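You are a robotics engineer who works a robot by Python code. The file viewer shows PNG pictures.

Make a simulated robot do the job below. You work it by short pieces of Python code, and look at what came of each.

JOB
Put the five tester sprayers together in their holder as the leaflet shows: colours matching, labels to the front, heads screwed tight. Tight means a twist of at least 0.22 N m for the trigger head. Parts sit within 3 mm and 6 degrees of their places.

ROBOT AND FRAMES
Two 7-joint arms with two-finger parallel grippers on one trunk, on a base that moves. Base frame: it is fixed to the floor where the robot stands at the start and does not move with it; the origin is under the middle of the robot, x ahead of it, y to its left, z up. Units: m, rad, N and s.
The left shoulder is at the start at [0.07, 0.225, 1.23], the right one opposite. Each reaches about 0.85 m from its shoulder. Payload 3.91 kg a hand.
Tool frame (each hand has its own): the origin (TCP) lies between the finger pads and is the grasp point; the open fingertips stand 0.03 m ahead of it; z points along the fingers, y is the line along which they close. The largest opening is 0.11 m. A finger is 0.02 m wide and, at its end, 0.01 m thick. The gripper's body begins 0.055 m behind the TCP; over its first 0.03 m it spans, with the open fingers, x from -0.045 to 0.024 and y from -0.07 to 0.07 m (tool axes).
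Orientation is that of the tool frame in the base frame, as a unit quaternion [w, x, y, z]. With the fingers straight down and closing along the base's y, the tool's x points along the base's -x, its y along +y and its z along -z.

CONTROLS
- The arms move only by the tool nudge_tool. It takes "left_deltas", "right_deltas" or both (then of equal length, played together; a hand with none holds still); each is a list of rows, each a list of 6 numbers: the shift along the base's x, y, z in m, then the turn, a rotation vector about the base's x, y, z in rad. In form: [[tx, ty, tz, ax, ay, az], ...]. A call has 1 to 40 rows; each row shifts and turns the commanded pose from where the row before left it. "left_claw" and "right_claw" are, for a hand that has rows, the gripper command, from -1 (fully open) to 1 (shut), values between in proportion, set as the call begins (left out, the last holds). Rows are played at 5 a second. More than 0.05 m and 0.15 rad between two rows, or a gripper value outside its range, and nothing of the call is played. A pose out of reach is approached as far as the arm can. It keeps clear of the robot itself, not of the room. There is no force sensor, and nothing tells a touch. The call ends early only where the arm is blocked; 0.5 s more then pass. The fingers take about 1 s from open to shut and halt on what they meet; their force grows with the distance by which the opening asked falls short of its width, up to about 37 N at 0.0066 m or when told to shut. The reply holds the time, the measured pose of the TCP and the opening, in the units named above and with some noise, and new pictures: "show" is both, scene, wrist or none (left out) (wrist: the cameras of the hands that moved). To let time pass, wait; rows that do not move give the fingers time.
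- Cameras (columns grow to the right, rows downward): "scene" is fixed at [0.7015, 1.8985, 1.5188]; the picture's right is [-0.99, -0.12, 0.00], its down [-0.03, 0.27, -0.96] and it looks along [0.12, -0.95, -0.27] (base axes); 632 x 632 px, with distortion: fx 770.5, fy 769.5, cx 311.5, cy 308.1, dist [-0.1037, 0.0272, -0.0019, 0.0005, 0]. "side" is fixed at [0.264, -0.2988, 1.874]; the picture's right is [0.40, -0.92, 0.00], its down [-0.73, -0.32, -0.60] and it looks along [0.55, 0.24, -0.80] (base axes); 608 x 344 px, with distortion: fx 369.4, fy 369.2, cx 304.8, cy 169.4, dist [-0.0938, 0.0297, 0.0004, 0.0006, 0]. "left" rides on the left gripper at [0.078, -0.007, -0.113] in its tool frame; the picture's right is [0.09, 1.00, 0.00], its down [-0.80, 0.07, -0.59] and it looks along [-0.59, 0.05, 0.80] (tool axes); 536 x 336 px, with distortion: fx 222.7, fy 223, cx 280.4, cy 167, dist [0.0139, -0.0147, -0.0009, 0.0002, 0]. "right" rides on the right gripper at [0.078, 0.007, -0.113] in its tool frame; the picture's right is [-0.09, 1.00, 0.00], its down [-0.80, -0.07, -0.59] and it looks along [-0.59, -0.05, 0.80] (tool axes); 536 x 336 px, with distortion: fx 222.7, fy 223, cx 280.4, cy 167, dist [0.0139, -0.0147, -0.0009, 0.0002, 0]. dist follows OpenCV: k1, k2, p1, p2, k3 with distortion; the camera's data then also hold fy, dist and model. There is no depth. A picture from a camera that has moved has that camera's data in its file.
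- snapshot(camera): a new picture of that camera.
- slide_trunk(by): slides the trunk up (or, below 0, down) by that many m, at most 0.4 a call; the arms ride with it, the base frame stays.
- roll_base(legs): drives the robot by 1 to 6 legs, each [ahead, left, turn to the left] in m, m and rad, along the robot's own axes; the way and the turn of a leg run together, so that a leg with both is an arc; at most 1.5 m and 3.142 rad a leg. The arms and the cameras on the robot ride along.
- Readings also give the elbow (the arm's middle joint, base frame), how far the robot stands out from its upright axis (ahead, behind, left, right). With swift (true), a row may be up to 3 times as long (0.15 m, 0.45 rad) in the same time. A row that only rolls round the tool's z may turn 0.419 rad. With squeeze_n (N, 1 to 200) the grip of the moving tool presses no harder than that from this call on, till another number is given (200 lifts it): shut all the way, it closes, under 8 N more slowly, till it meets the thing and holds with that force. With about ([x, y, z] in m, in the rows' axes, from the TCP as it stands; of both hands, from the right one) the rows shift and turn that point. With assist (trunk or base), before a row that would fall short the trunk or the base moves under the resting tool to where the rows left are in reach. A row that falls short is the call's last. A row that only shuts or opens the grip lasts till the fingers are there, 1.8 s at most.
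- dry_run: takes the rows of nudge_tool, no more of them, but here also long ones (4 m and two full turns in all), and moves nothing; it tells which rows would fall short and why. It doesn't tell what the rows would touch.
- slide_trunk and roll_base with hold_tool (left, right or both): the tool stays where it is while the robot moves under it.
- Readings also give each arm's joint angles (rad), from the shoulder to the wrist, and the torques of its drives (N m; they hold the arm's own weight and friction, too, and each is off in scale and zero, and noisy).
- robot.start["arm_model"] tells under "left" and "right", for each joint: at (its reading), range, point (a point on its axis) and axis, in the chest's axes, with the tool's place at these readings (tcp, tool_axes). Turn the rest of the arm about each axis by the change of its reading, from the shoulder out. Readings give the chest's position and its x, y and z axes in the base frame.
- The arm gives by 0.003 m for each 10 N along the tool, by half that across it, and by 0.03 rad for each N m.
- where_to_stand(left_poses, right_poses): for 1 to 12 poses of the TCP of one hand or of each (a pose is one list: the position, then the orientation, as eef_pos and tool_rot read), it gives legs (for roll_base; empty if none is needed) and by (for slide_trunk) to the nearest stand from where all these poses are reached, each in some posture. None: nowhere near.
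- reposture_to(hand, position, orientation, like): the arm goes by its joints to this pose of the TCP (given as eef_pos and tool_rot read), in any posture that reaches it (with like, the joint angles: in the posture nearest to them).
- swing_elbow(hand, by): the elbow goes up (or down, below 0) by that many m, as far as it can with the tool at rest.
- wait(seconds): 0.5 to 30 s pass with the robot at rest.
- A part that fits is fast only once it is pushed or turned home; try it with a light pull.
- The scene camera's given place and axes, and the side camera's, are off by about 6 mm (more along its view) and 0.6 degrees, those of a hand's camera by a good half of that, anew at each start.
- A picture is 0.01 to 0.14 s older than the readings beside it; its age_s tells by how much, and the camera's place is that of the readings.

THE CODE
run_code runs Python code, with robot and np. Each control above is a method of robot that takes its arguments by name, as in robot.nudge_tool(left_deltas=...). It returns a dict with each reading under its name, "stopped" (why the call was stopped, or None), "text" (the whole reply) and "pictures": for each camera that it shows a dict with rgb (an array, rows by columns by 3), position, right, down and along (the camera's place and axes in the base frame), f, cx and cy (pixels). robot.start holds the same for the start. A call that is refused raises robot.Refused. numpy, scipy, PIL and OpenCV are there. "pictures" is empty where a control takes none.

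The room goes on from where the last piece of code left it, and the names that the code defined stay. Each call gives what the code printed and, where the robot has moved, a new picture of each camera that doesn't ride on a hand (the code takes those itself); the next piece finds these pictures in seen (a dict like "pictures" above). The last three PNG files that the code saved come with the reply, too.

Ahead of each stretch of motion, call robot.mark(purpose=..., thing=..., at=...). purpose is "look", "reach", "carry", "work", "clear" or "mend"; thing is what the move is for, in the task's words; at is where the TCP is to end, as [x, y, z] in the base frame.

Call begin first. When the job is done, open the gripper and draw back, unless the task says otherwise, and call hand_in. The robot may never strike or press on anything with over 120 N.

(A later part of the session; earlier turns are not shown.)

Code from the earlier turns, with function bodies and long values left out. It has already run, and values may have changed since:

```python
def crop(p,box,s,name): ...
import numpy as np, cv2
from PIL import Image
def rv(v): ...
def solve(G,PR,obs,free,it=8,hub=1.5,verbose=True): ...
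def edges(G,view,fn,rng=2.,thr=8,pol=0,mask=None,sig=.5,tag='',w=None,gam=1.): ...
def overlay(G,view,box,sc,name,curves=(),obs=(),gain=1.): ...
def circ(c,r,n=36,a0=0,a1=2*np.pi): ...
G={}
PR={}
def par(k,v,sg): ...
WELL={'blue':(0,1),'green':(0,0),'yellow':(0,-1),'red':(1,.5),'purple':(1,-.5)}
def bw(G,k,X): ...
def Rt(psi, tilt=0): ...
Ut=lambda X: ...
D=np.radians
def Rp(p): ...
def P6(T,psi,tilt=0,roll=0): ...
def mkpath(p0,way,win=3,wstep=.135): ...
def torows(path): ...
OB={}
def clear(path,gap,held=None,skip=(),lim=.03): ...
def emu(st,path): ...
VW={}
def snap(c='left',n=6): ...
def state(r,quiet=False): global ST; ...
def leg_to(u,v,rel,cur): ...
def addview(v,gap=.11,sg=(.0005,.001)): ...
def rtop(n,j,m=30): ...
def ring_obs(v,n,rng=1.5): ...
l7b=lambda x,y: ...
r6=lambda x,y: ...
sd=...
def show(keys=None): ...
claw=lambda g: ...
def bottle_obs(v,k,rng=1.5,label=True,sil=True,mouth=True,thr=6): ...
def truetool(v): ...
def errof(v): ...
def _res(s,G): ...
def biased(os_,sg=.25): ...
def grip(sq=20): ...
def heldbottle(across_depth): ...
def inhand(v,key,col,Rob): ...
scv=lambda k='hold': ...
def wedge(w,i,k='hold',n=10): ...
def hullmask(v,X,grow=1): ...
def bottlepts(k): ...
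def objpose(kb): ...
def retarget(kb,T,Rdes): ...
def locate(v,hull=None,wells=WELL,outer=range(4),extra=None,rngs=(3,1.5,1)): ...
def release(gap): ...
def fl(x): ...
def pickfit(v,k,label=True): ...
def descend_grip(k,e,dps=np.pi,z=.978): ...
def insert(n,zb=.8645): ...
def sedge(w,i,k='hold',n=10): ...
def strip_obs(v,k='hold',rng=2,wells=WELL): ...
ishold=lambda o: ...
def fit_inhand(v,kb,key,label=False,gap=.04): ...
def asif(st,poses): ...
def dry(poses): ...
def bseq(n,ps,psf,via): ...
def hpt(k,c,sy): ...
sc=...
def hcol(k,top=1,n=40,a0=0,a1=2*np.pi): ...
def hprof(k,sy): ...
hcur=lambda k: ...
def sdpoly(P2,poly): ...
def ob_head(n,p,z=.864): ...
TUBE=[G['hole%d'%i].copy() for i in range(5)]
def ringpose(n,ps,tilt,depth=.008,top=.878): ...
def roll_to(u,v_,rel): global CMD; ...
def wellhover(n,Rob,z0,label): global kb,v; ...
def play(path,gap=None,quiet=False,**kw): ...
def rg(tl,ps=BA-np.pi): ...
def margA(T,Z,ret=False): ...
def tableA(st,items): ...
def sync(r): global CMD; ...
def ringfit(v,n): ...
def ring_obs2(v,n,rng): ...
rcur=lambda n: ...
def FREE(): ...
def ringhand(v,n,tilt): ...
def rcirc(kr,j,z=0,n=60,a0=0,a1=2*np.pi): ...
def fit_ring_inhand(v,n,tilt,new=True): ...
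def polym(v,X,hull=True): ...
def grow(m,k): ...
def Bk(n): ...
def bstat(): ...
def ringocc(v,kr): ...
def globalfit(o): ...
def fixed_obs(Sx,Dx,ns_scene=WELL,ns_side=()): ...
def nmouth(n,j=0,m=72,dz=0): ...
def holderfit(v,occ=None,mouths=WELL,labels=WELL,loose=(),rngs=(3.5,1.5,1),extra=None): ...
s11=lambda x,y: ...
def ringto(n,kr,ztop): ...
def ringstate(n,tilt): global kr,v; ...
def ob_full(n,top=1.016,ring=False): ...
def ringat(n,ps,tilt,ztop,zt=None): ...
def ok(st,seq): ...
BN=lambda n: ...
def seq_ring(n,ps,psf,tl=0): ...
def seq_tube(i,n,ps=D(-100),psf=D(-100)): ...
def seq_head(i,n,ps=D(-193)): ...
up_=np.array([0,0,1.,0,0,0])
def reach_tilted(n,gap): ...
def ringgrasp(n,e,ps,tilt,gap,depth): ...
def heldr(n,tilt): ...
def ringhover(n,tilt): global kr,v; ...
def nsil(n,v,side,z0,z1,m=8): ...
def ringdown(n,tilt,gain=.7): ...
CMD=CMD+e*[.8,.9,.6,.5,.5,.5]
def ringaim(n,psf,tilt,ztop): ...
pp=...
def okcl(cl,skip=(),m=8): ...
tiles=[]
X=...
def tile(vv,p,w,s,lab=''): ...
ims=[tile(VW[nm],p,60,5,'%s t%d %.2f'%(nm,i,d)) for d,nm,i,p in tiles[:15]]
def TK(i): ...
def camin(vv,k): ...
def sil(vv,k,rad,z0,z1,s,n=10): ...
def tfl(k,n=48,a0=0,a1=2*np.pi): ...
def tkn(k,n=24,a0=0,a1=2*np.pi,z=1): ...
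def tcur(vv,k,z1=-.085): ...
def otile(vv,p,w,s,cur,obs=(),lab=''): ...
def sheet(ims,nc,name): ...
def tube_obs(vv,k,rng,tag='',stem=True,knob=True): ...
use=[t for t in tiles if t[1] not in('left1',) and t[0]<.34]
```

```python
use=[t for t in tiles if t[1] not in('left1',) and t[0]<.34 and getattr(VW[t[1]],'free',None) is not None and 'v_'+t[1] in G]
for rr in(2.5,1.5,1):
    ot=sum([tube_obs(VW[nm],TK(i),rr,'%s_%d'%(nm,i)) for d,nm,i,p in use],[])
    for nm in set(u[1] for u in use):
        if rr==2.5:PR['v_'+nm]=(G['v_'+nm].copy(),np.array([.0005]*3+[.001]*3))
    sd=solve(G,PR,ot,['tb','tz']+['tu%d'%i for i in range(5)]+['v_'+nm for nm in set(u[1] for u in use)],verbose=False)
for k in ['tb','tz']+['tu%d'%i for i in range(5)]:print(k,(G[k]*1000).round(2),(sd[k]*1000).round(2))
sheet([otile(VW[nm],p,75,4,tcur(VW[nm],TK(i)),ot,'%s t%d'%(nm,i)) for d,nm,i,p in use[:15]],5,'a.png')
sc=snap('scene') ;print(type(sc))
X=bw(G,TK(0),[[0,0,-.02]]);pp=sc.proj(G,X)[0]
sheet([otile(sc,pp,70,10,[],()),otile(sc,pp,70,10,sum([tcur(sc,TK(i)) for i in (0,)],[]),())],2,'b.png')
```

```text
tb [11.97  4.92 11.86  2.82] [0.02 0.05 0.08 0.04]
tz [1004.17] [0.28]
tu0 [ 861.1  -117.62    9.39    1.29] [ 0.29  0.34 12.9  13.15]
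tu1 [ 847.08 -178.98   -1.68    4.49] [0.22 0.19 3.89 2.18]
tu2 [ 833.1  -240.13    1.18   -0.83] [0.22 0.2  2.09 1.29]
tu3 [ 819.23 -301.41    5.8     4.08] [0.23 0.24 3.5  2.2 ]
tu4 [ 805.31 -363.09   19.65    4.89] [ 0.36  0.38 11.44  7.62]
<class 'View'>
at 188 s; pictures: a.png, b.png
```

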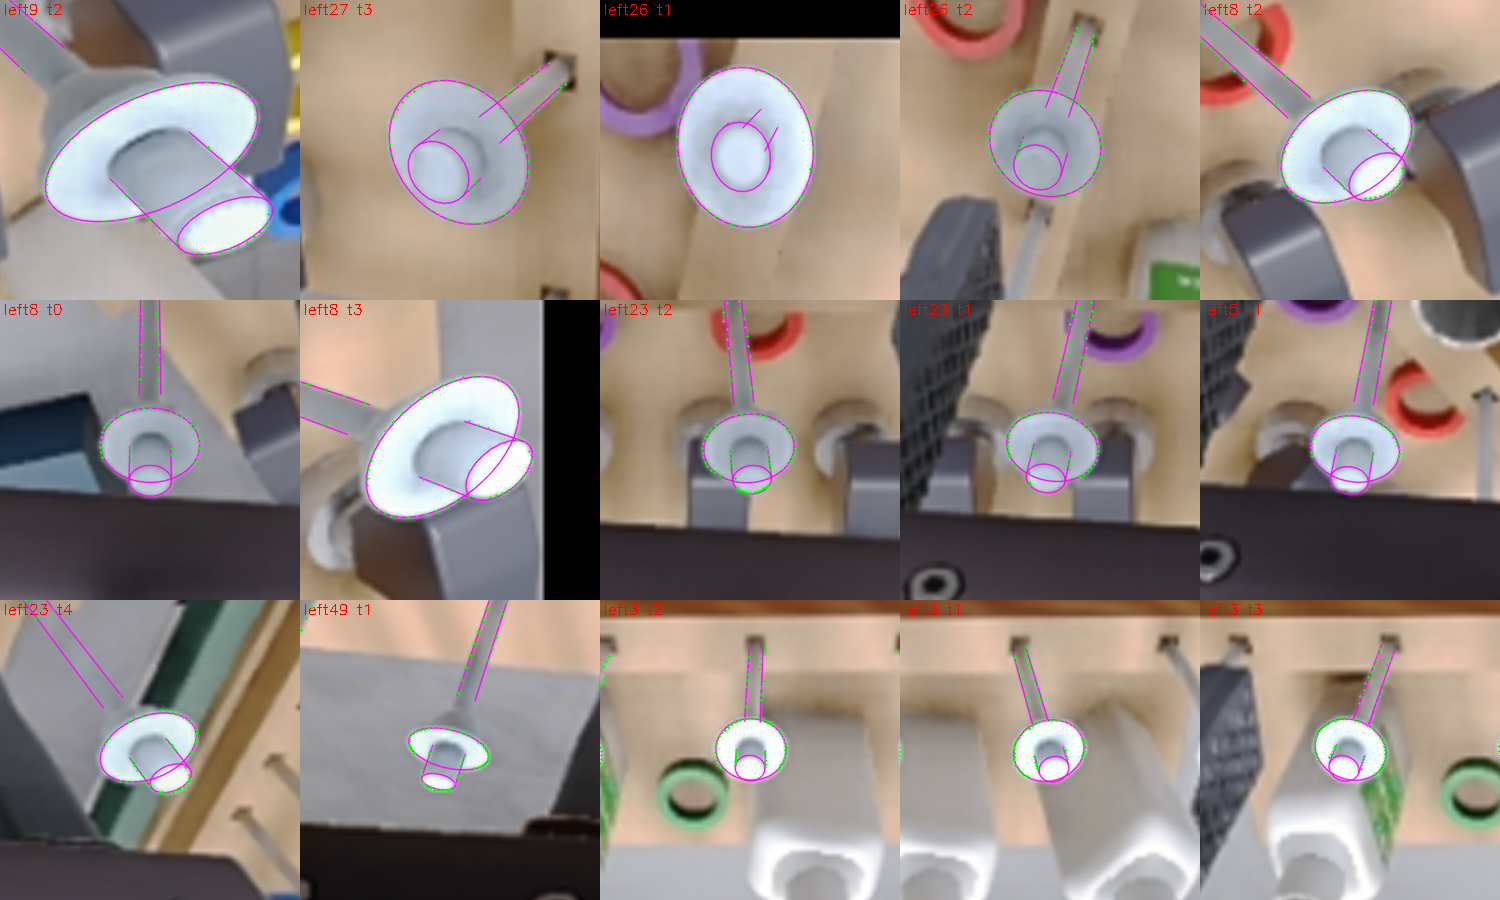

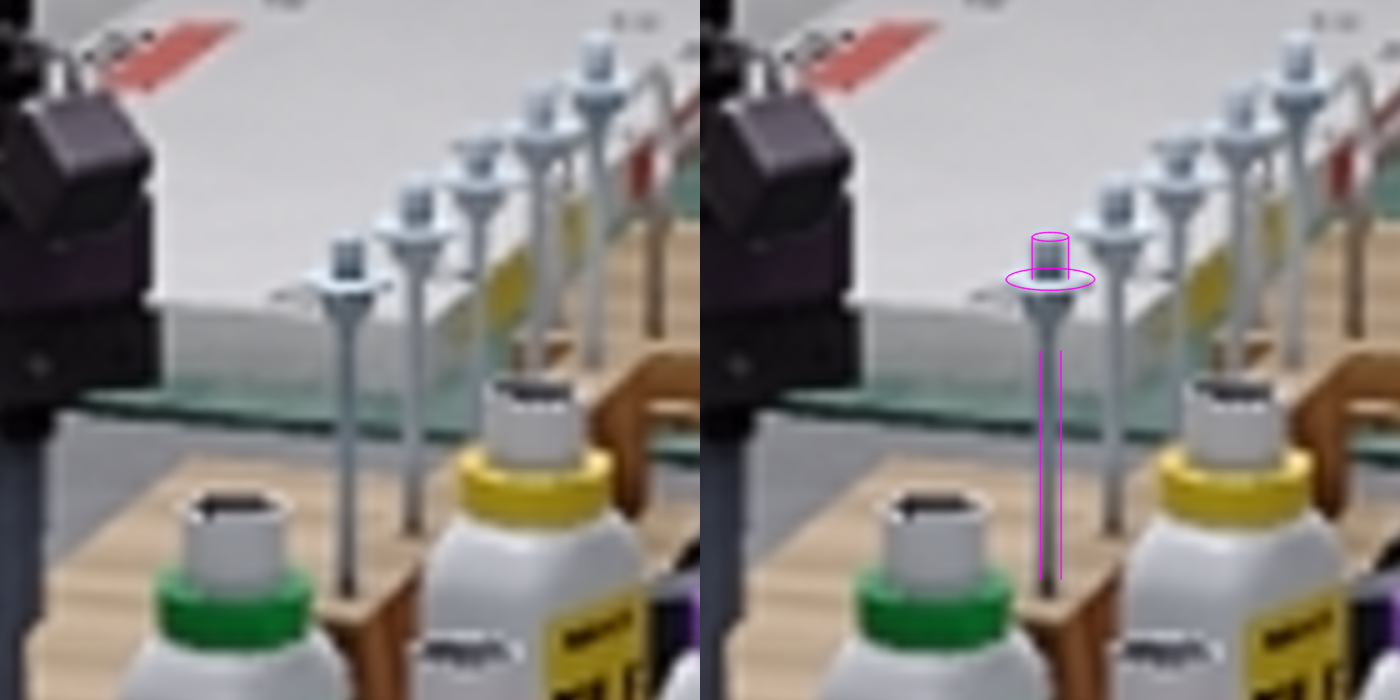

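```python
PST=D(-80);TG=.0015   # fingertips this far above the flange
def tubepose(i,ps=PST):return P6(np.r_[G['tu%d'%i][:2],G['tz'][0]+.03+TG],ps,0)
def tubefit(v,i):
    k='tu%d'%i;PR[k]=(np.r_[G[k][:2],0,0],np.array([.001,.001,.008,.008]))
    for rr in(3,1.5,1):
        o=tube_obs(v,TK(i),rr,str(i))
        for j in range(i+1,min(5,i+2)):
            PR['tu%d'%j]=(np.r_[G['tu%d'%j][:2],0,0],np.array([.0005,.0005,.008,.008]));o+=tube_obs(v,TK(j),min(rr,2),str(j),stem=False)
        solve(G,PR,o,['v_'+v.name]+['tu%d'%j for j in range(i,min(5,i+2))],verbose=False)
    e=errof(v);print(k,(G[k]*1000).round(1),'err',(e*1000).round(1),[(x.tag,len(x.uv),float(x.res(G).mean().round(2)),float(x.res(G).std().round(2))) for x in o]);return e,o
hv=tubepose(0)+up_*.025
a=CMD+up_*.04; b=P6([.915,.17,1.085],D(-66),0); d=hv+up_*.025;d[1]+=.02
path=mkpath(CMD,[(a,.02),(b,.04),(d,.045),(hv,.02)])
cl=clear(path,.054);print(len(path),cl,clear(np.array([hv-up_*.025]),.03))
t=robot.dry_run(left_deltas=torows(np.vstack([path,hv-up_*.025])))['text'];print(t)
assert 'every' in t;okcl(cl,('Bblue',),12)
robot.mark(purpose='clear',thing='blue ring',at=fl(a));release(.054)
robot.mark(purpose='reach',thing='dip tube',at=fl(hv))
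r=play(path,.054)
v=snap();addview(v,ST['left_finger_gap'],(.001,.002))
e,o=tubefit(v,0)
overlay(G,v,(170,0,390,200),5,'a.png',tcur(v,TK(0))+tcur(v,TK(1)),o)
```

```text
15 {'T0': 25, 'Bblue': 7} {'T0': 3}
every row is in reach
open 0.0541 t 189.3
t 193.2 rows 14 stop None gap 0.0541 err [0.9 0.8 1.  1.5 0.9 0.3] chest z 1.28
  q [-0.346, 2.224, -0.168, 1.613, -0.951, 0.583, 1.281] tq [12.34, 13.02, 4.93, -6.35, -0.02, 0.02, -0.07]
tu0 [ 861.8 -117.8    3.3    1.3] err [1.1 1.  2.1 0.1 1.5 0.1] [('fl0', 39, -0.13, 0.38), ('ks0', 6, 0.34, 0.05), ('ks0', 6, 0.13, 0.08), ('st0', 10, 0.2, 0.22), ('st0', 9, 0.25, 0.26), ('fl1', 26, -0.04, 0.12), ('ks1', 6, 0.09, 0.15), ('ks1', 5, 0.17, 0.07), ('kt1', 12, -0.33, 0.16)]
at 193 s; pictures: scene, side, a.png
```

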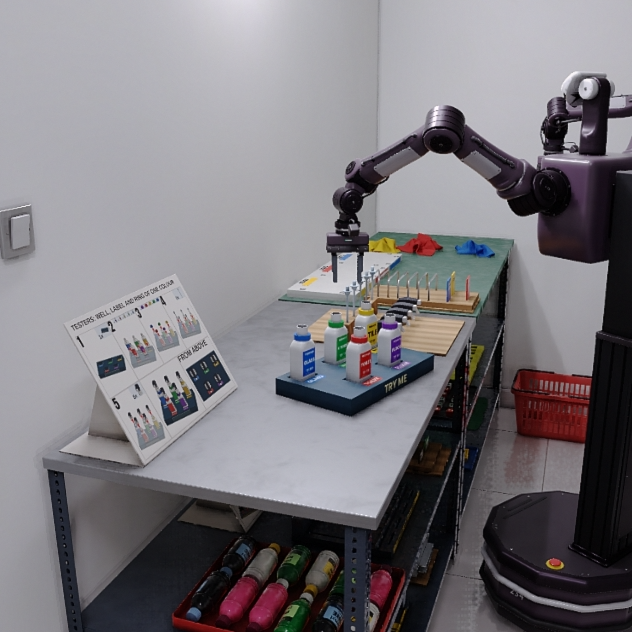

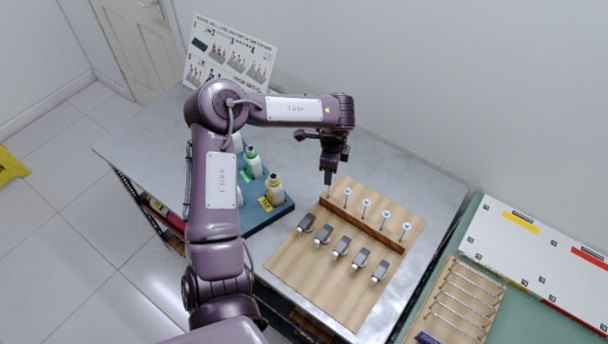

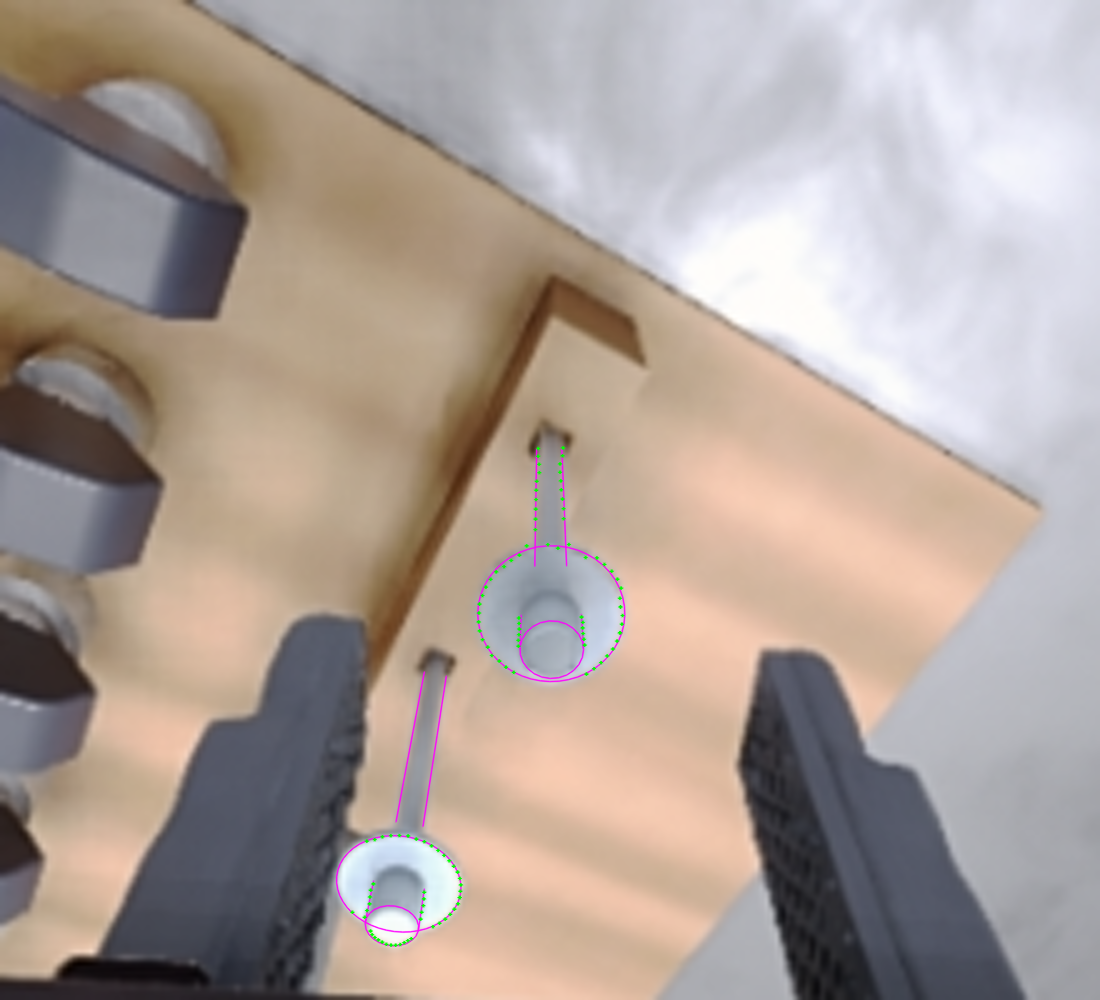

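```python
def tubehand(v,i):
    f=inhand(v,'it%d'%i,'t',Rt(0,0).T);f.z0=0;return f
def fit_tube_inhand(v,i,z1=-.085):
    key='it%d'%i;kt=tubehand(v,i)
    for rr in(2.5,1.5,1):
        f0=v.free;c=camin(v,kt);a=np.arctan2(c[1],c[0]);v.free=None
        o=edges(G,v,tfl(kt,20,a-.85,a+.85),rng=rr,tag='fl',sig=.4,thr=5)
        o+=edges(G,v,tkn(kt,12,a-.8,a+.8),rng=min(rr,1.5),tag='kf',sig=1.5,thr=5)
        v.free=~grow(polym(v,np.vstack([tfl(kt)(G),bw(G,kt,circ([0,0,-.008],.01,12))])),2)
        for s in(1,-1):o+=edges(G,v,sil(v,kt,lambda G:G['tb'][3],-.016,z1,s,24),rng=min(rr,1.5),tag='st',sig=.5,thr=4)
        v.free=f0
        sd=solve(G,PR,[x for x in o if x.tag!='kf'],[key],verbose=False)
    print(key,(G[key]*1000).round(1),(sd[key]*1000).round(1),[(x.tag,len(x.uv),float(x.res(G).mean().round(2)),float(x.res(G).std().round(2))) for x in o]);return kt,o
def tubegrasp(i,e,ps=PST,gap=.026):
    g=tubepose(i,ps);g[:3]-=Rp(g)[:,1]*.0003;g=g-e*[1,1,.8,.5,.5,.5]
    robot.mark(purpose='reach',thing='dip tube',at=fl(g))
    r=play(mkpath(CMD,[(g,.010)]),gap);r=grip(15)
    v=snap();addview(v,ST['left_finger_gap'],(.001,.002))
    par('it%d'%i,[0,0.0003,.03+TG,0,0,0],[.001,.0003,.0007,.006,.006,1e-4]);kt,o=fit_tube_inhand(v,i)
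    return v,kt,o
v,kt,o=tubegrasp(0,e)
overlay(G,v,(220,50,345,190),7,'a.png',tcur(v,kt),o)
```

```text
t 194.6 rows 5 stop None gap 0.0314 err [-0.3  1.3  0.1  4.9 -2.3  0.8] chest z 1.28
  q [-0.41, 2.189, -0.143, 1.614, -0.916, 0.532, 1.302] tq [11.46, 13.58, 5.37, -6.06, 0.1, 0.09, -0.04]
gap 0.0222 t 195.5 [11.72, 13.53, 5.4, -6.39, 0.03, 0.11, -0.12]
Traceback (most recent call last):
  File "code102", line 21, in <module>
    v,kt,o=tubegrasp(0,e)
           ~~~~~~~~~^^^^^
  File "code102", line 19, in tubegrasp
    par('it%d'%i,[0,0.0003,.03+TG,0,0,0],[.001,.0003,.0007,.006,.006,1e-4]);kt,o=fit_tube_inhand(v,i)
                                                                                 ~~~~~~~~~~~~~~~^^^^^
  File "code102", line 9, in fit_tube_inhand
    v.free=~grow(polym(v,np.vstack([tfl(kt)(G),bw(G,kt,circ([0,0,-.008],.01,12))])),2)
                 ~~~~~^^^^^^^^^^^^^^^^^^^^^^^^^^^^^^^^^^^^^^^^^^^^^^^^^^^^^^^^^^^^^
  File "code64", line 3, in polym
    m=np.zeros(v.free.shape,np.uint8);p=np.int32(np.round(np.clip(v.proj(G,X),-2000,2000)*16))
               ^^^^^^^^^^^^
AttributeError: 'NoneType' object has no attribute 'shape'
at 196 s; pictures: scene, side
```

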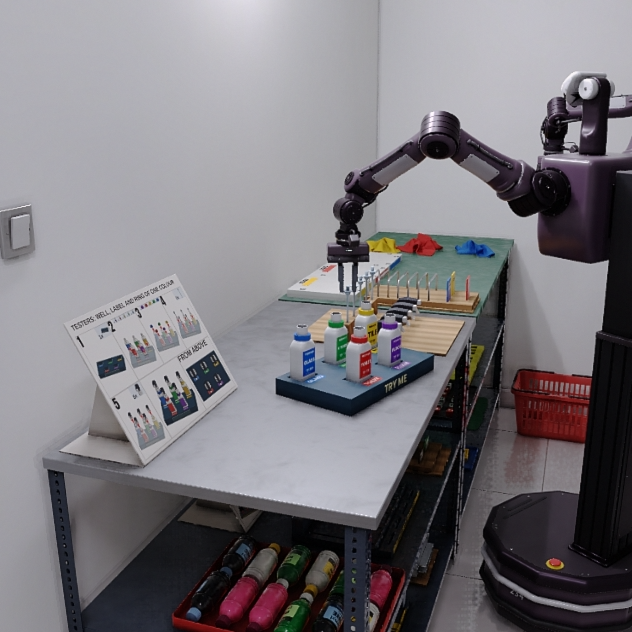

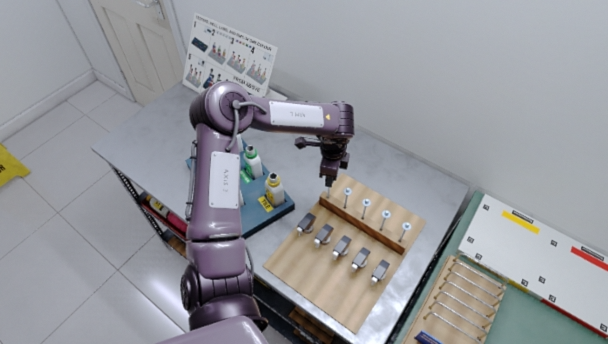

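```python
v0=VW[list(VW)[-1]];v0.free=np.ones((336,536),bool)
v=snap();print(state.__doc__, ST['left_finger_gap'])
rs=robot.snapshot(camera='left');print({k:rs[k] for k in rs if 'gap' in k or k=='time'})
addview(v,.0222,(.001,.002))
crop(v.rgb,(220,50,345,190),7,'a.png')
overlay(G,v,(220,50,345,190),7,'b.png',tcur(v,TK(0)))
crop(seen['scene'],(325,265,375,325),14,'c.png')
```

```text
None 0.0222
{}
at 196 s; pictures: a.png, b.png, c.png
```

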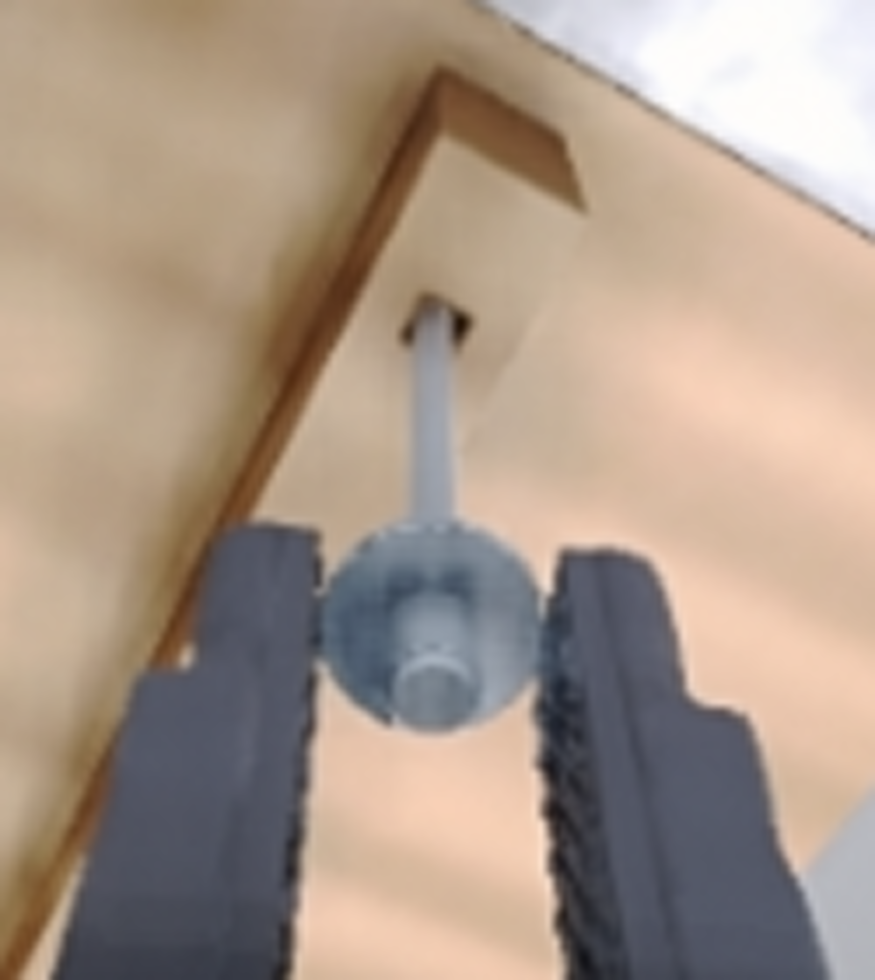

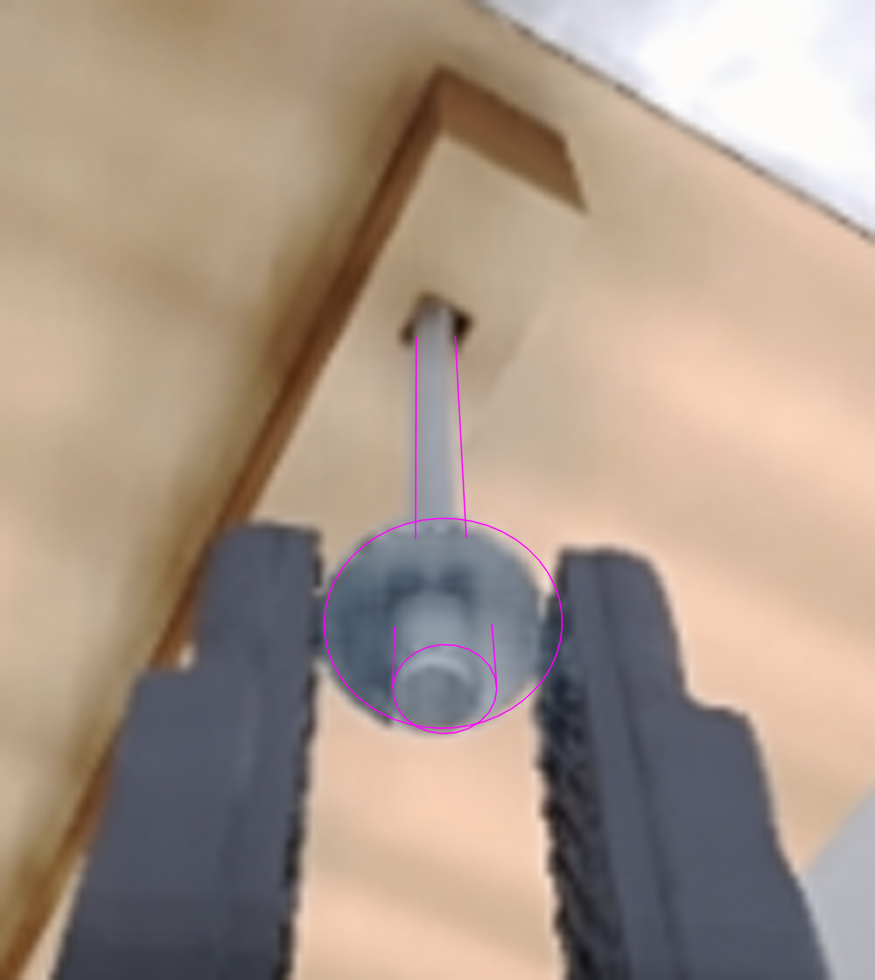

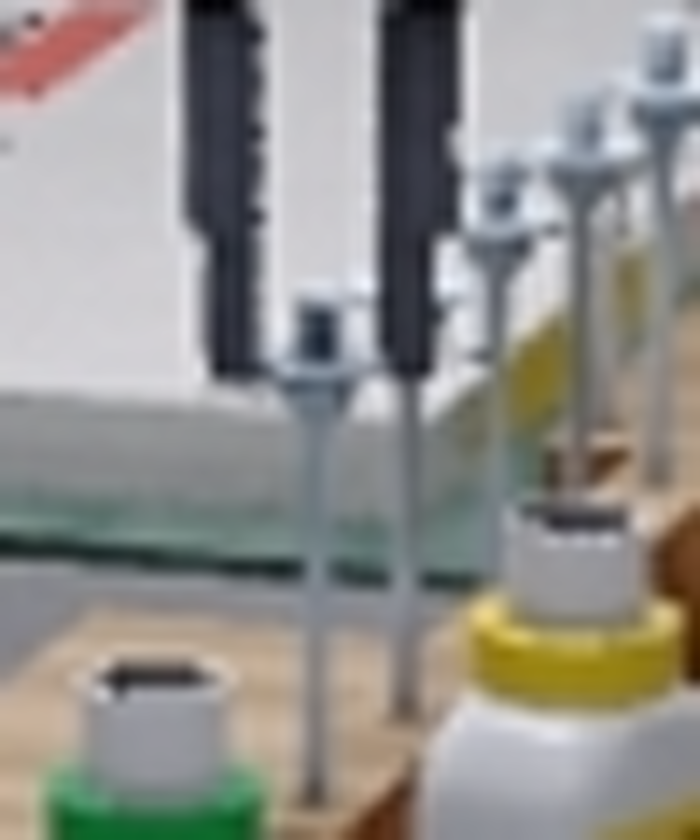

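```python
G['tb'][:]=[.0115,.0045,.012,.0025];TG=.0033
def fit_tube_inhand(v,i,z1=-.085):
    key='it%d'%i;kt=tubehand(v,i);f0=v.free;one=np.ones_like(f0)
    for rr in(2.5,1.5,1):
        c=camin(v,kt);a=np.arctan2(c[1],c[0]);v.free=one
        o=edges(G,v,tfl(kt,20,a-.6,a+.6),rng=rr,tag='fl',sig=.4,thr=5)
        v.free=~grow(polym(v,np.vstack([tfl(kt)(G),bw(G,kt,circ([0,0,-.008],.01,12))])),2)
        for s in(1,-1):o+=edges(G,v,sil(v,kt,lambda G:G['tb'][3],-.016,z1,s,24),rng=min(rr,1.5),tag='st',sig=.5,thr=4)
        v.free=f0
        sd=solve(G,PR,o,[key],verbose=False)
    print(key,(G[key]*1000).round(1),(sd[key]*1000).round(1),[(x.tag,len(x.uv),float(x.res(G).mean().round(2)),float(x.res(G).std().round(2))) for x in o]);return kt,o
g=CMD+up_*.0036
robot.mark(purpose='mend',thing='dip tube',at=fl(g))
release(.028);r=play(mkpath(CMD,[(g,.004)]));r=grip(15)
v=snap();addview(v,ST['left_finger_gap'],(.001,.002))
par('it0',[0,0.0003,.03+TG,0,0,0],[.001,.0003,.0007,.006,.006,1e-4]);kt,o=fit_tube_inhand(v,0)
overlay(G,v,(220,50,345,190),7,'a.png',tcur(v,kt),o)
```

```text
open 0.028 t 196.3
t 197.2 rows 3 stop None gap 0.028 err [-0.3  0.8 -0.   2.1 -3.6  4.2] chest z 1.28
  q [-0.4, 2.194, -0.147, 1.618, -0.922, 0.532, 1.302] tq [12.08, 13.33, 4.9, -5.78, -0.04, -0.05, -0.06]
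gap 0.0087 t 198.8 [11.99, 12.54, 5.0, -5.74, -0.03, 0.02, -0.04]
it0 [ 0.7  0.4 33.3 -3.2  1.1  0. ] [0.3 0.2 0.7 2.9 5.9 0.1] [('fl', 20, 0.01, 0.28), ('st', 18, -0.11, 0.13), ('st', 18, -0.18, 0.42)]
at 199 s; pictures: scene, side, a.png
```

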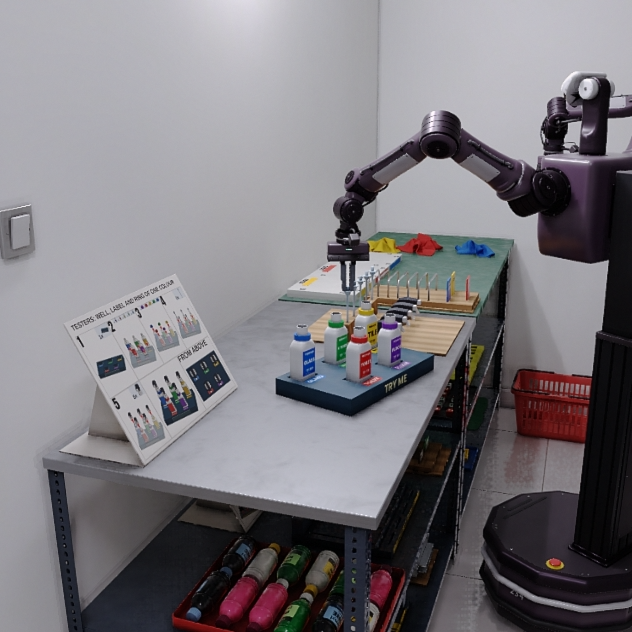

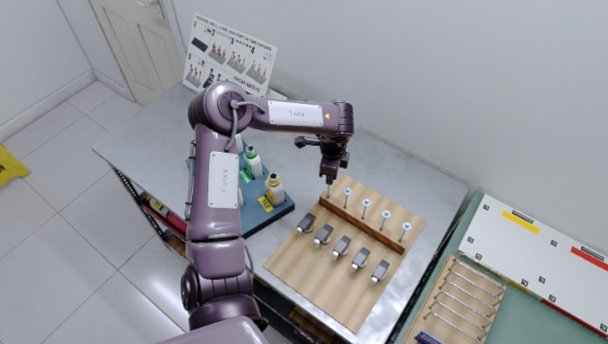

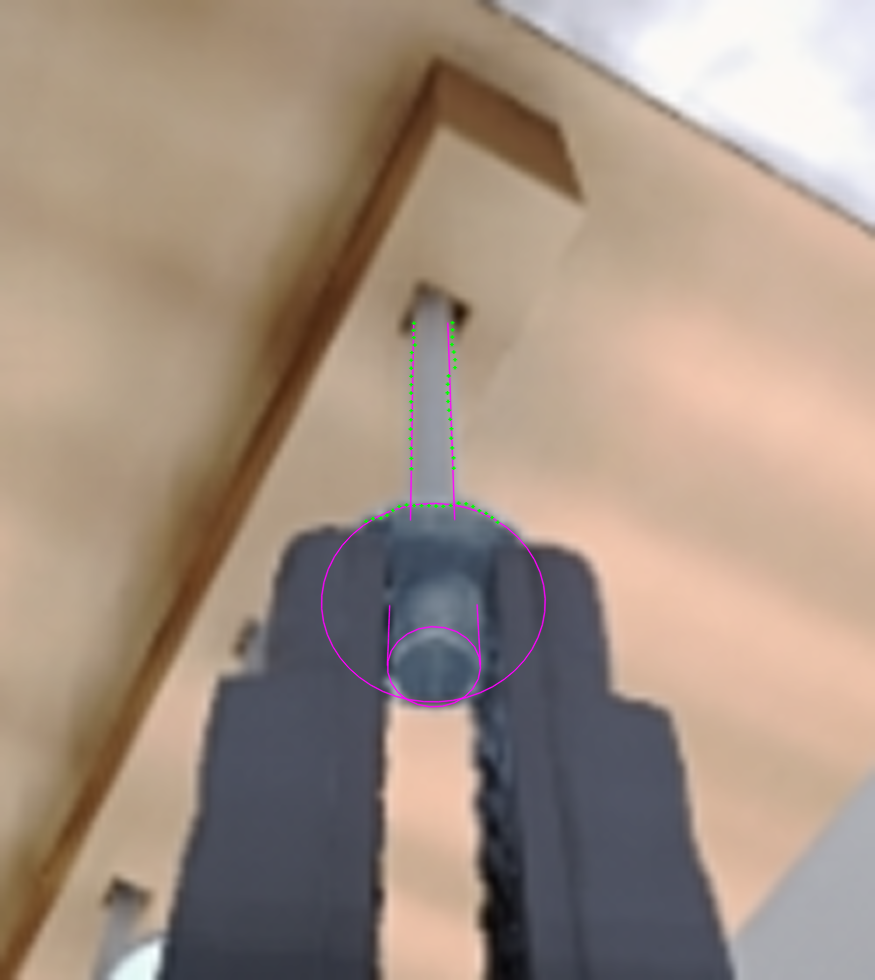

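```python
TLEN=.139
def heldt(i):
    h=G['it%d'%i];return np.vstack([circ([0,0,0],.0115,12)]+[circ([0,0,z],.0025,6) for z in np.linspace(.005,TLEN,20)])+h[:3]
def tubeaim(i,n,ps,zfl):
    R=Rt(ps,0);return P6(np.r_[BN(n),zfl]-R@G['it%d'%i][:3],ps,0)
def tubecarry(i,n,ps=PST,zc=None,via=()):
    OB.pop('T%d'%i,None)
    tg=tubeaim(i,n,ps,G['ntop'][0]+TLEN+.010)
    a=CMD+up_*.066
    top=tg+up_*.022
    b=CMD.copy();b[:2]+=(tg[:2]-CMD[:2])*min(.5,.075/np.linalg.norm(tg[:2]-CMD[:2]));b[2]=top[2]-.008
    path=mkpath(CMD,[(a,.016),(b,.04)]+list(via)+[(top,.045),(tg,.014)])
    cl=clear(path,.009,heldt(i));print(len(path),cl)
    return path,tg,cl
path,tg,cl=tubecarry(0,'blue');print(path.round(3))
t=robot.dry_run(left_deltas=torows(np.vstack([path,tg-up_*.15])))['text'];print(t)
```

```text
19 {'*rack': -12, '*board': 0, '*Bblue': 10}
[[ 0.86  -0.119  1.038 -1.396 -0.001 -0.   ]
 [ 0.86  -0.119  1.042 -1.396 -0.001 -0.   ]
 [ 0.86  -0.119  1.053 -1.396 -0.001 -0.   ]
 [ 0.86  -0.119  1.069 -1.396 -0.001 -0.   ]
 [ 0.86  -0.119  1.085 -1.396 -0.001 -0.   ]
 [ 0.861 -0.115  1.104 -1.396 -0.001 -0.   ]
 [ 0.864 -0.1    1.131 -1.396 -0.001 -0.   ]
 [ 0.868 -0.078  1.163 -1.396 -0.001 -0.   ]
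 [ 0.873 -0.055  1.194 -1.396 -0.001 -0.   ]
 [ 0.879 -0.022  1.211 -1.396 -0.001 -0.   ]
 [ 0.888  0.02   1.214 -1.396 -0.001 -0.   ]
 [ 0.896  0.064  1.215 -1.396 -0.    -0.   ]
 [ 0.905  0.108  1.216 -1.396 -0.    -0.   ]
 [ 0.913  0.151  1.218 -1.396 -0.    -0.   ]
 [ 0.922  0.195  1.219 -1.396 -0.    -0.   ]
 [ 0.929  0.235  1.218 -1.396 -0.    -0.   ]
 [ 0.933  0.255  1.211 -1.396 -0.    -0.   ]
 [ 0.934  0.257  1.202 -1.396  0.     0.   ]
 [ 0.934  0.257  1.198 -1.396  0.     0.   ]]
every row is in reach
at 199 s; pictures: scene, side
```

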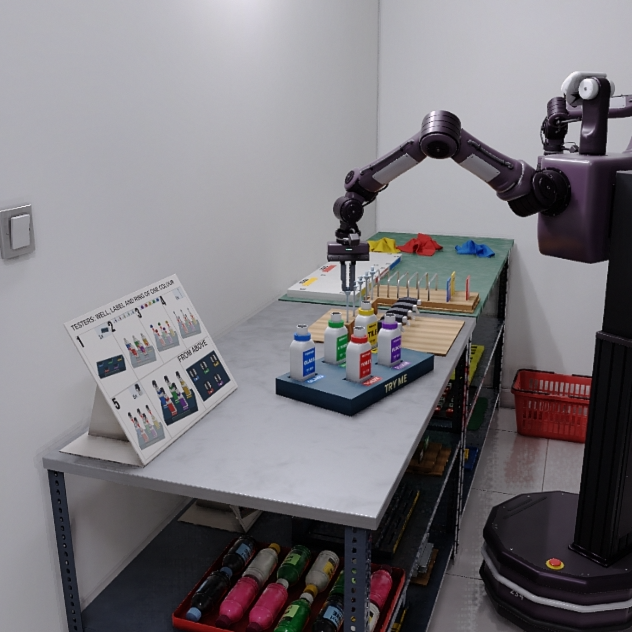

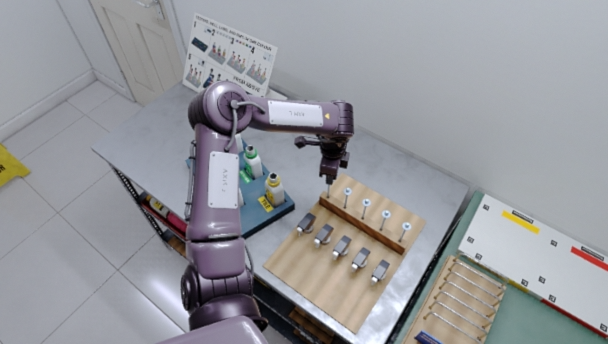

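```python
def tubecarry(i,n,ps=PST,via=()):
    OB.pop('T%d'%i,None)
    tg=tubeaim(i,n,ps,G['ntop'][0]+TLEN+.010)
    a=CMD+up_*.05;a2=CMD+up_*.092
    top=tg+up_*.022
    b=CMD.copy();b[:2]+=(tg[:2]-CMD[:2])*min(.5,.07/np.linalg.norm(tg[:2]-CMD[:2]));b[2]=top[2]-.004
    path=mkpath(CMD,[(a,.017),(a2,.025),(b,.04)]+list(via)+[(top,.045),(tg,.014)])
    cl=clear(path,.009,heldt(i));print(len(path),cl);okcl(cl,('rack','board','B'+n),10)
    t=robot.dry_run(left_deltas=torows(np.vstack([path,tg-up_*.15])))['text'];assert 'every' in t,t
    robot.mark(purpose='carry',thing='dip tube',at=fl(tg))
    return play(path)
r=tubecarry(0,'blue')
v=snap();addview(v,ST['left_finger_gap'],(.001,.002));kt=tubehand(v,0)
overlay(G,v,(220,20,345,190),6,'a.png',tcur(v,kt,-TLEN)+[nmouth('blue'),nmouth('blue',1)])
sc=snap('scene');pp=sc.proj(G,bw(G,kt,[[0,0,-.08]]))[0]
sheet([otile(sc,pp,90,8,[]),otile(sc,pp,90,8,tcur(sc,kt,-TLEN)+[nmouth('blue',1)])],2,'b.png')
```

```text
19 {'*rack': -12, '*board': 0, '*Bblue': 10}
t 203.5 rows 18 stop None gap 0.0087 err [-1.  -1.1 -0.6  1.4  0.3 -1.6] chest z 1.2795
  q [-0.616, 2.012, -0.913, 0.344, -0.595, 1.585, 0.654] tq [6.05, 19.18, -2.47, -11.8, 0.04, -0.03, -0.05]
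at 204 s; pictures: scene, side, a.png, b.png
```

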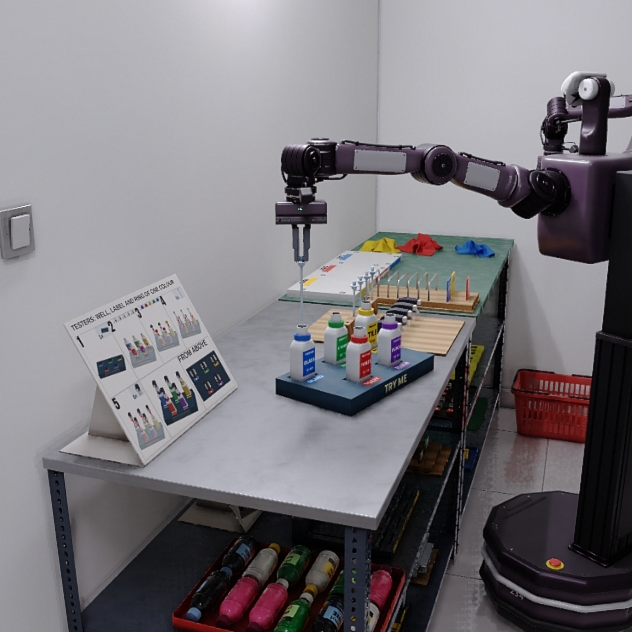

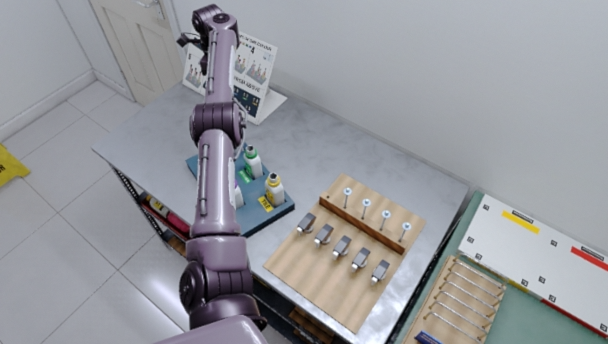

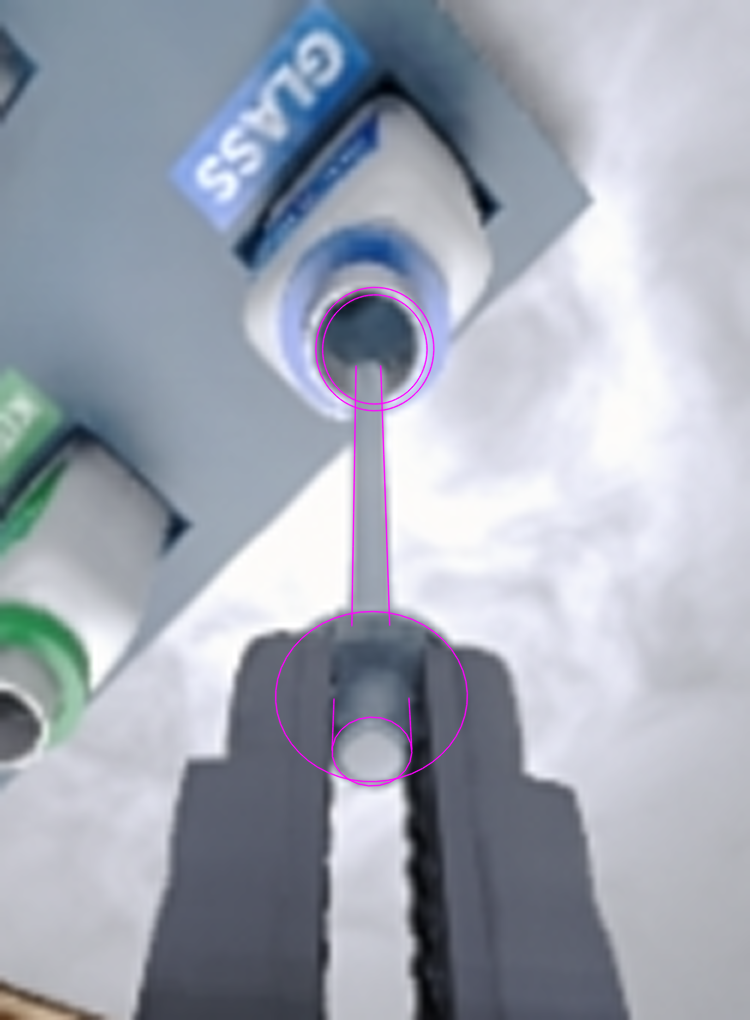

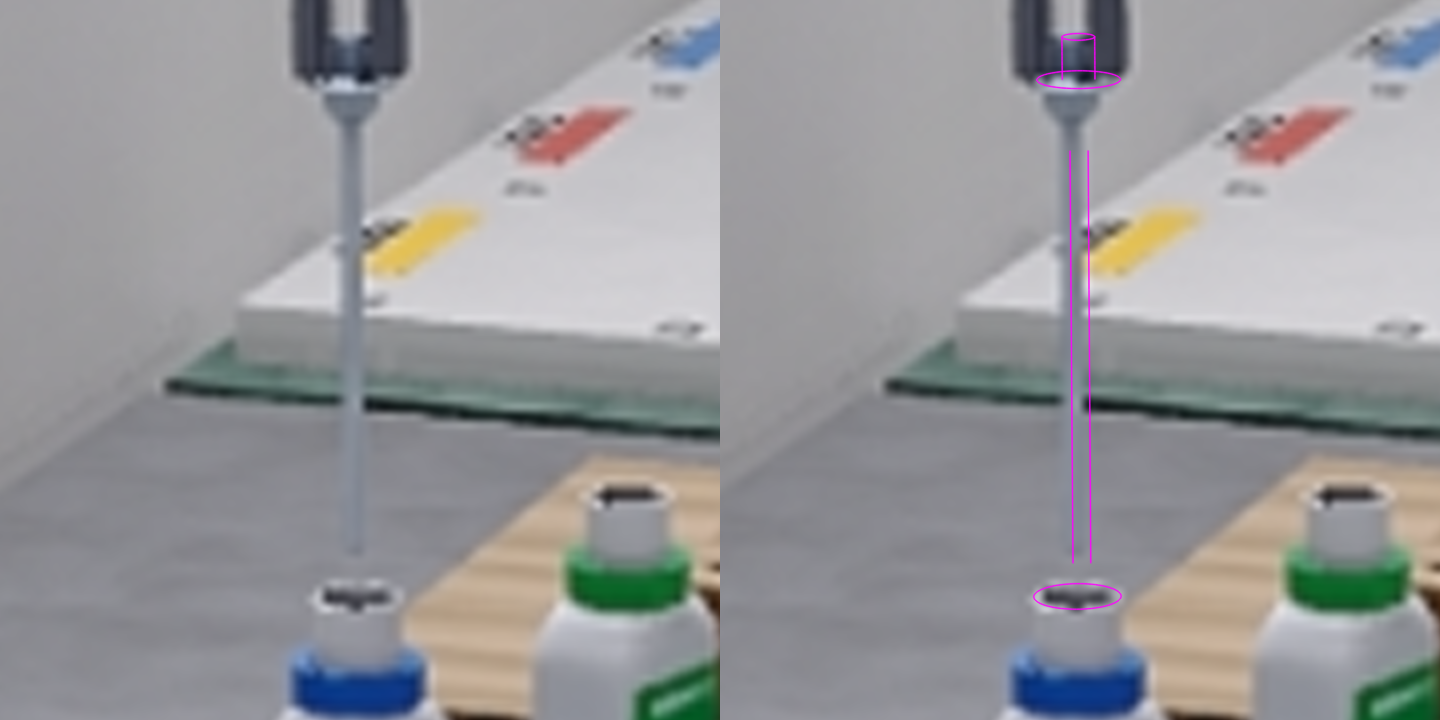

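```python
TLEN=.137
def tubeocc(v,kt):
    return polym(v,np.vstack([tfl(kt)(G),tkn(kt)(G)]))|polym(v,np.vstack([bw(G,kt,circ([0,0,z],.003,8)) for z in(0,-TLEN)]))
def tubehover(i,n):
    global v,kt
    v=snap();addview(v,ST['left_finger_gap'],(.001,.002));PR['it%d'%i]=(G['it%d'%i].copy(),np.array([.0005,.0003,.0004,.006,.006,1e-4]))
    kt,oi=fit_tube_inhand(v,i,-.11)
    o=holderfit(v,tubeocc(v,kt),loose=(n,),mouths=[m for m in WELL if m not in TUBED]);tp=bw(G,kt,[[0,0,0],[0,0,-TLEN]]);print('flange-neck',((tp[0,:2]-BN(n))*1000).round(1),'tip-neck',((tp[1,:2]-BN(n))*1000).round(1),'tip z',tp[1,2].round(4));bstat()
    overlay(G,v,(130,0,430,190),4,'a.png',tcur(v,kt,-TLEN)+[nmouth(m) for m in WELL],o+oi);return tp
TUBED=set()
tp=tubehover(0,'blue');print(ST['left_joint torques'])
```

```text
it0 [ 0.9  0.4 33.3 -3.3  3.7  0. ] [0.2 0.2 0.4 2.4 5.9 0.1] [('fl', 20, -0.01, 0.38), ('st', 19, -0.26, 0.15), ('st', 19, -0.32, 0.18)]
view left68 n 567 rms 0.27 corr [ 0.5  0.2 -0.1 -0.4 -2.7  1. ] err [-0.6 -0.4 -0.2  2.6  1.7 -0.3] [('blue', 59, 0.11), ('green', 72, 0.12), ('yellow', 40, 0.19), ('red', 72, 0.11), ('purple', 72, 0.1)]
flange-neck [ 0.2 -0.6] tip-neck [ 0.6 -0.2] tip z 1.0278
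{'blue': ([-0.2, -0.6], -1.2), 'green': ([-0.4, 0.5], 1.2), 'yellow': ([-0.1, 0.6], -1.5), 'red': ([0.2, -0.6], 1.5), 'purple': ([-0.0, -0.1], 1.3)}
[6.05, 19.18, -2.47, -11.8, 0.04, -0.03, -0.05]
at 204 s; pictures: a.png
```

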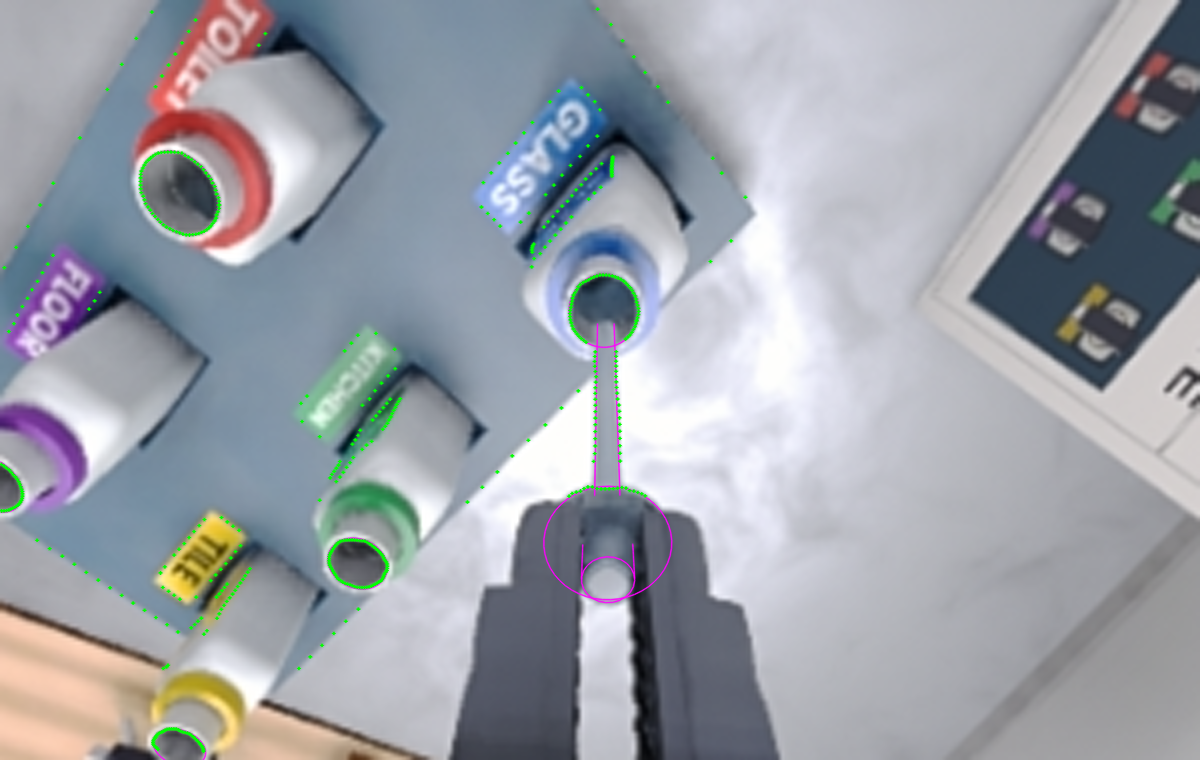

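```python
def tubeto(n,kt,zfl):
    Rr,tr=objpose(kt);t_=CMD.copy();t_[:3]+=np.r_[BN(n),zfl]-tr;return t_
t_=tubeto('blue',kt,1.0235);t_[:2]=CMD[:2]+.5*(t_[:2]-CMD[:2])
robot.mark(purpose='carry',thing='dip tube',at=fl(t_-up_*.006))
a=t_.copy();a[2]=CMD[2]-.025
r=play(mkpath(CMD,[(a,.014),(t_+up_*.02,.028),(t_,.012)]))
v=snap();addview(v,ST['left_finger_gap'],(.001,.002));kt=tubehand(v,0)
o=holderfit(v,tubeocc(v,kt),mouths=[m for m in WELL if m!='blue']);tp=bw(G,kt,[[0,0,0]]);print((tp[0]-np.r_[BN('blue'),1.016])*1000)
rg=lambda n,z=.9975,j=1:(lambda G:circ([*BN(n),z],G['ring'][j],48))
overlay(G,v,(220,50,345,190),7,'a.png',tcur(v,kt,-.02)[:4]+[nmouth('blue',1),rg('blue')])
sc=snap('scene');pp=sc.proj(G,bw(G,kt,[[0,0,-.01]]))[0]
sheet([otile(sc,pp,36,18,[]),otile(sc,pp,36,18,tcur(sc,kt,-.02)[:4]+[nmouth('blue',1)])],2,'b.png')
```

```text
t 205.6 rows 9 stop None gap 0.0087 err [-1.  -0.1  0.3  2.7 -1.3 -3.5] chest z 1.2795
  q [-0.696, 1.894, -0.667, 0.534, -0.565, 1.239, 0.702] tq [6.1, 18.02, -1.09, -11.87, 0.05, -0.08, -0.08]
view left69 n 350 rms 0.33 corr [ 0.8  0.9 -0.4  1.1  0.1  0.4] err [-0.2 -0.7  1.1  3.3  0.4 -3. ] [('red', 72, 0.15), ('purple', 72, 0.17)]
[ 0.3641 -0.9523  8.8541]
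at 206 s; pictures: scene, side, a.png, b.png
```

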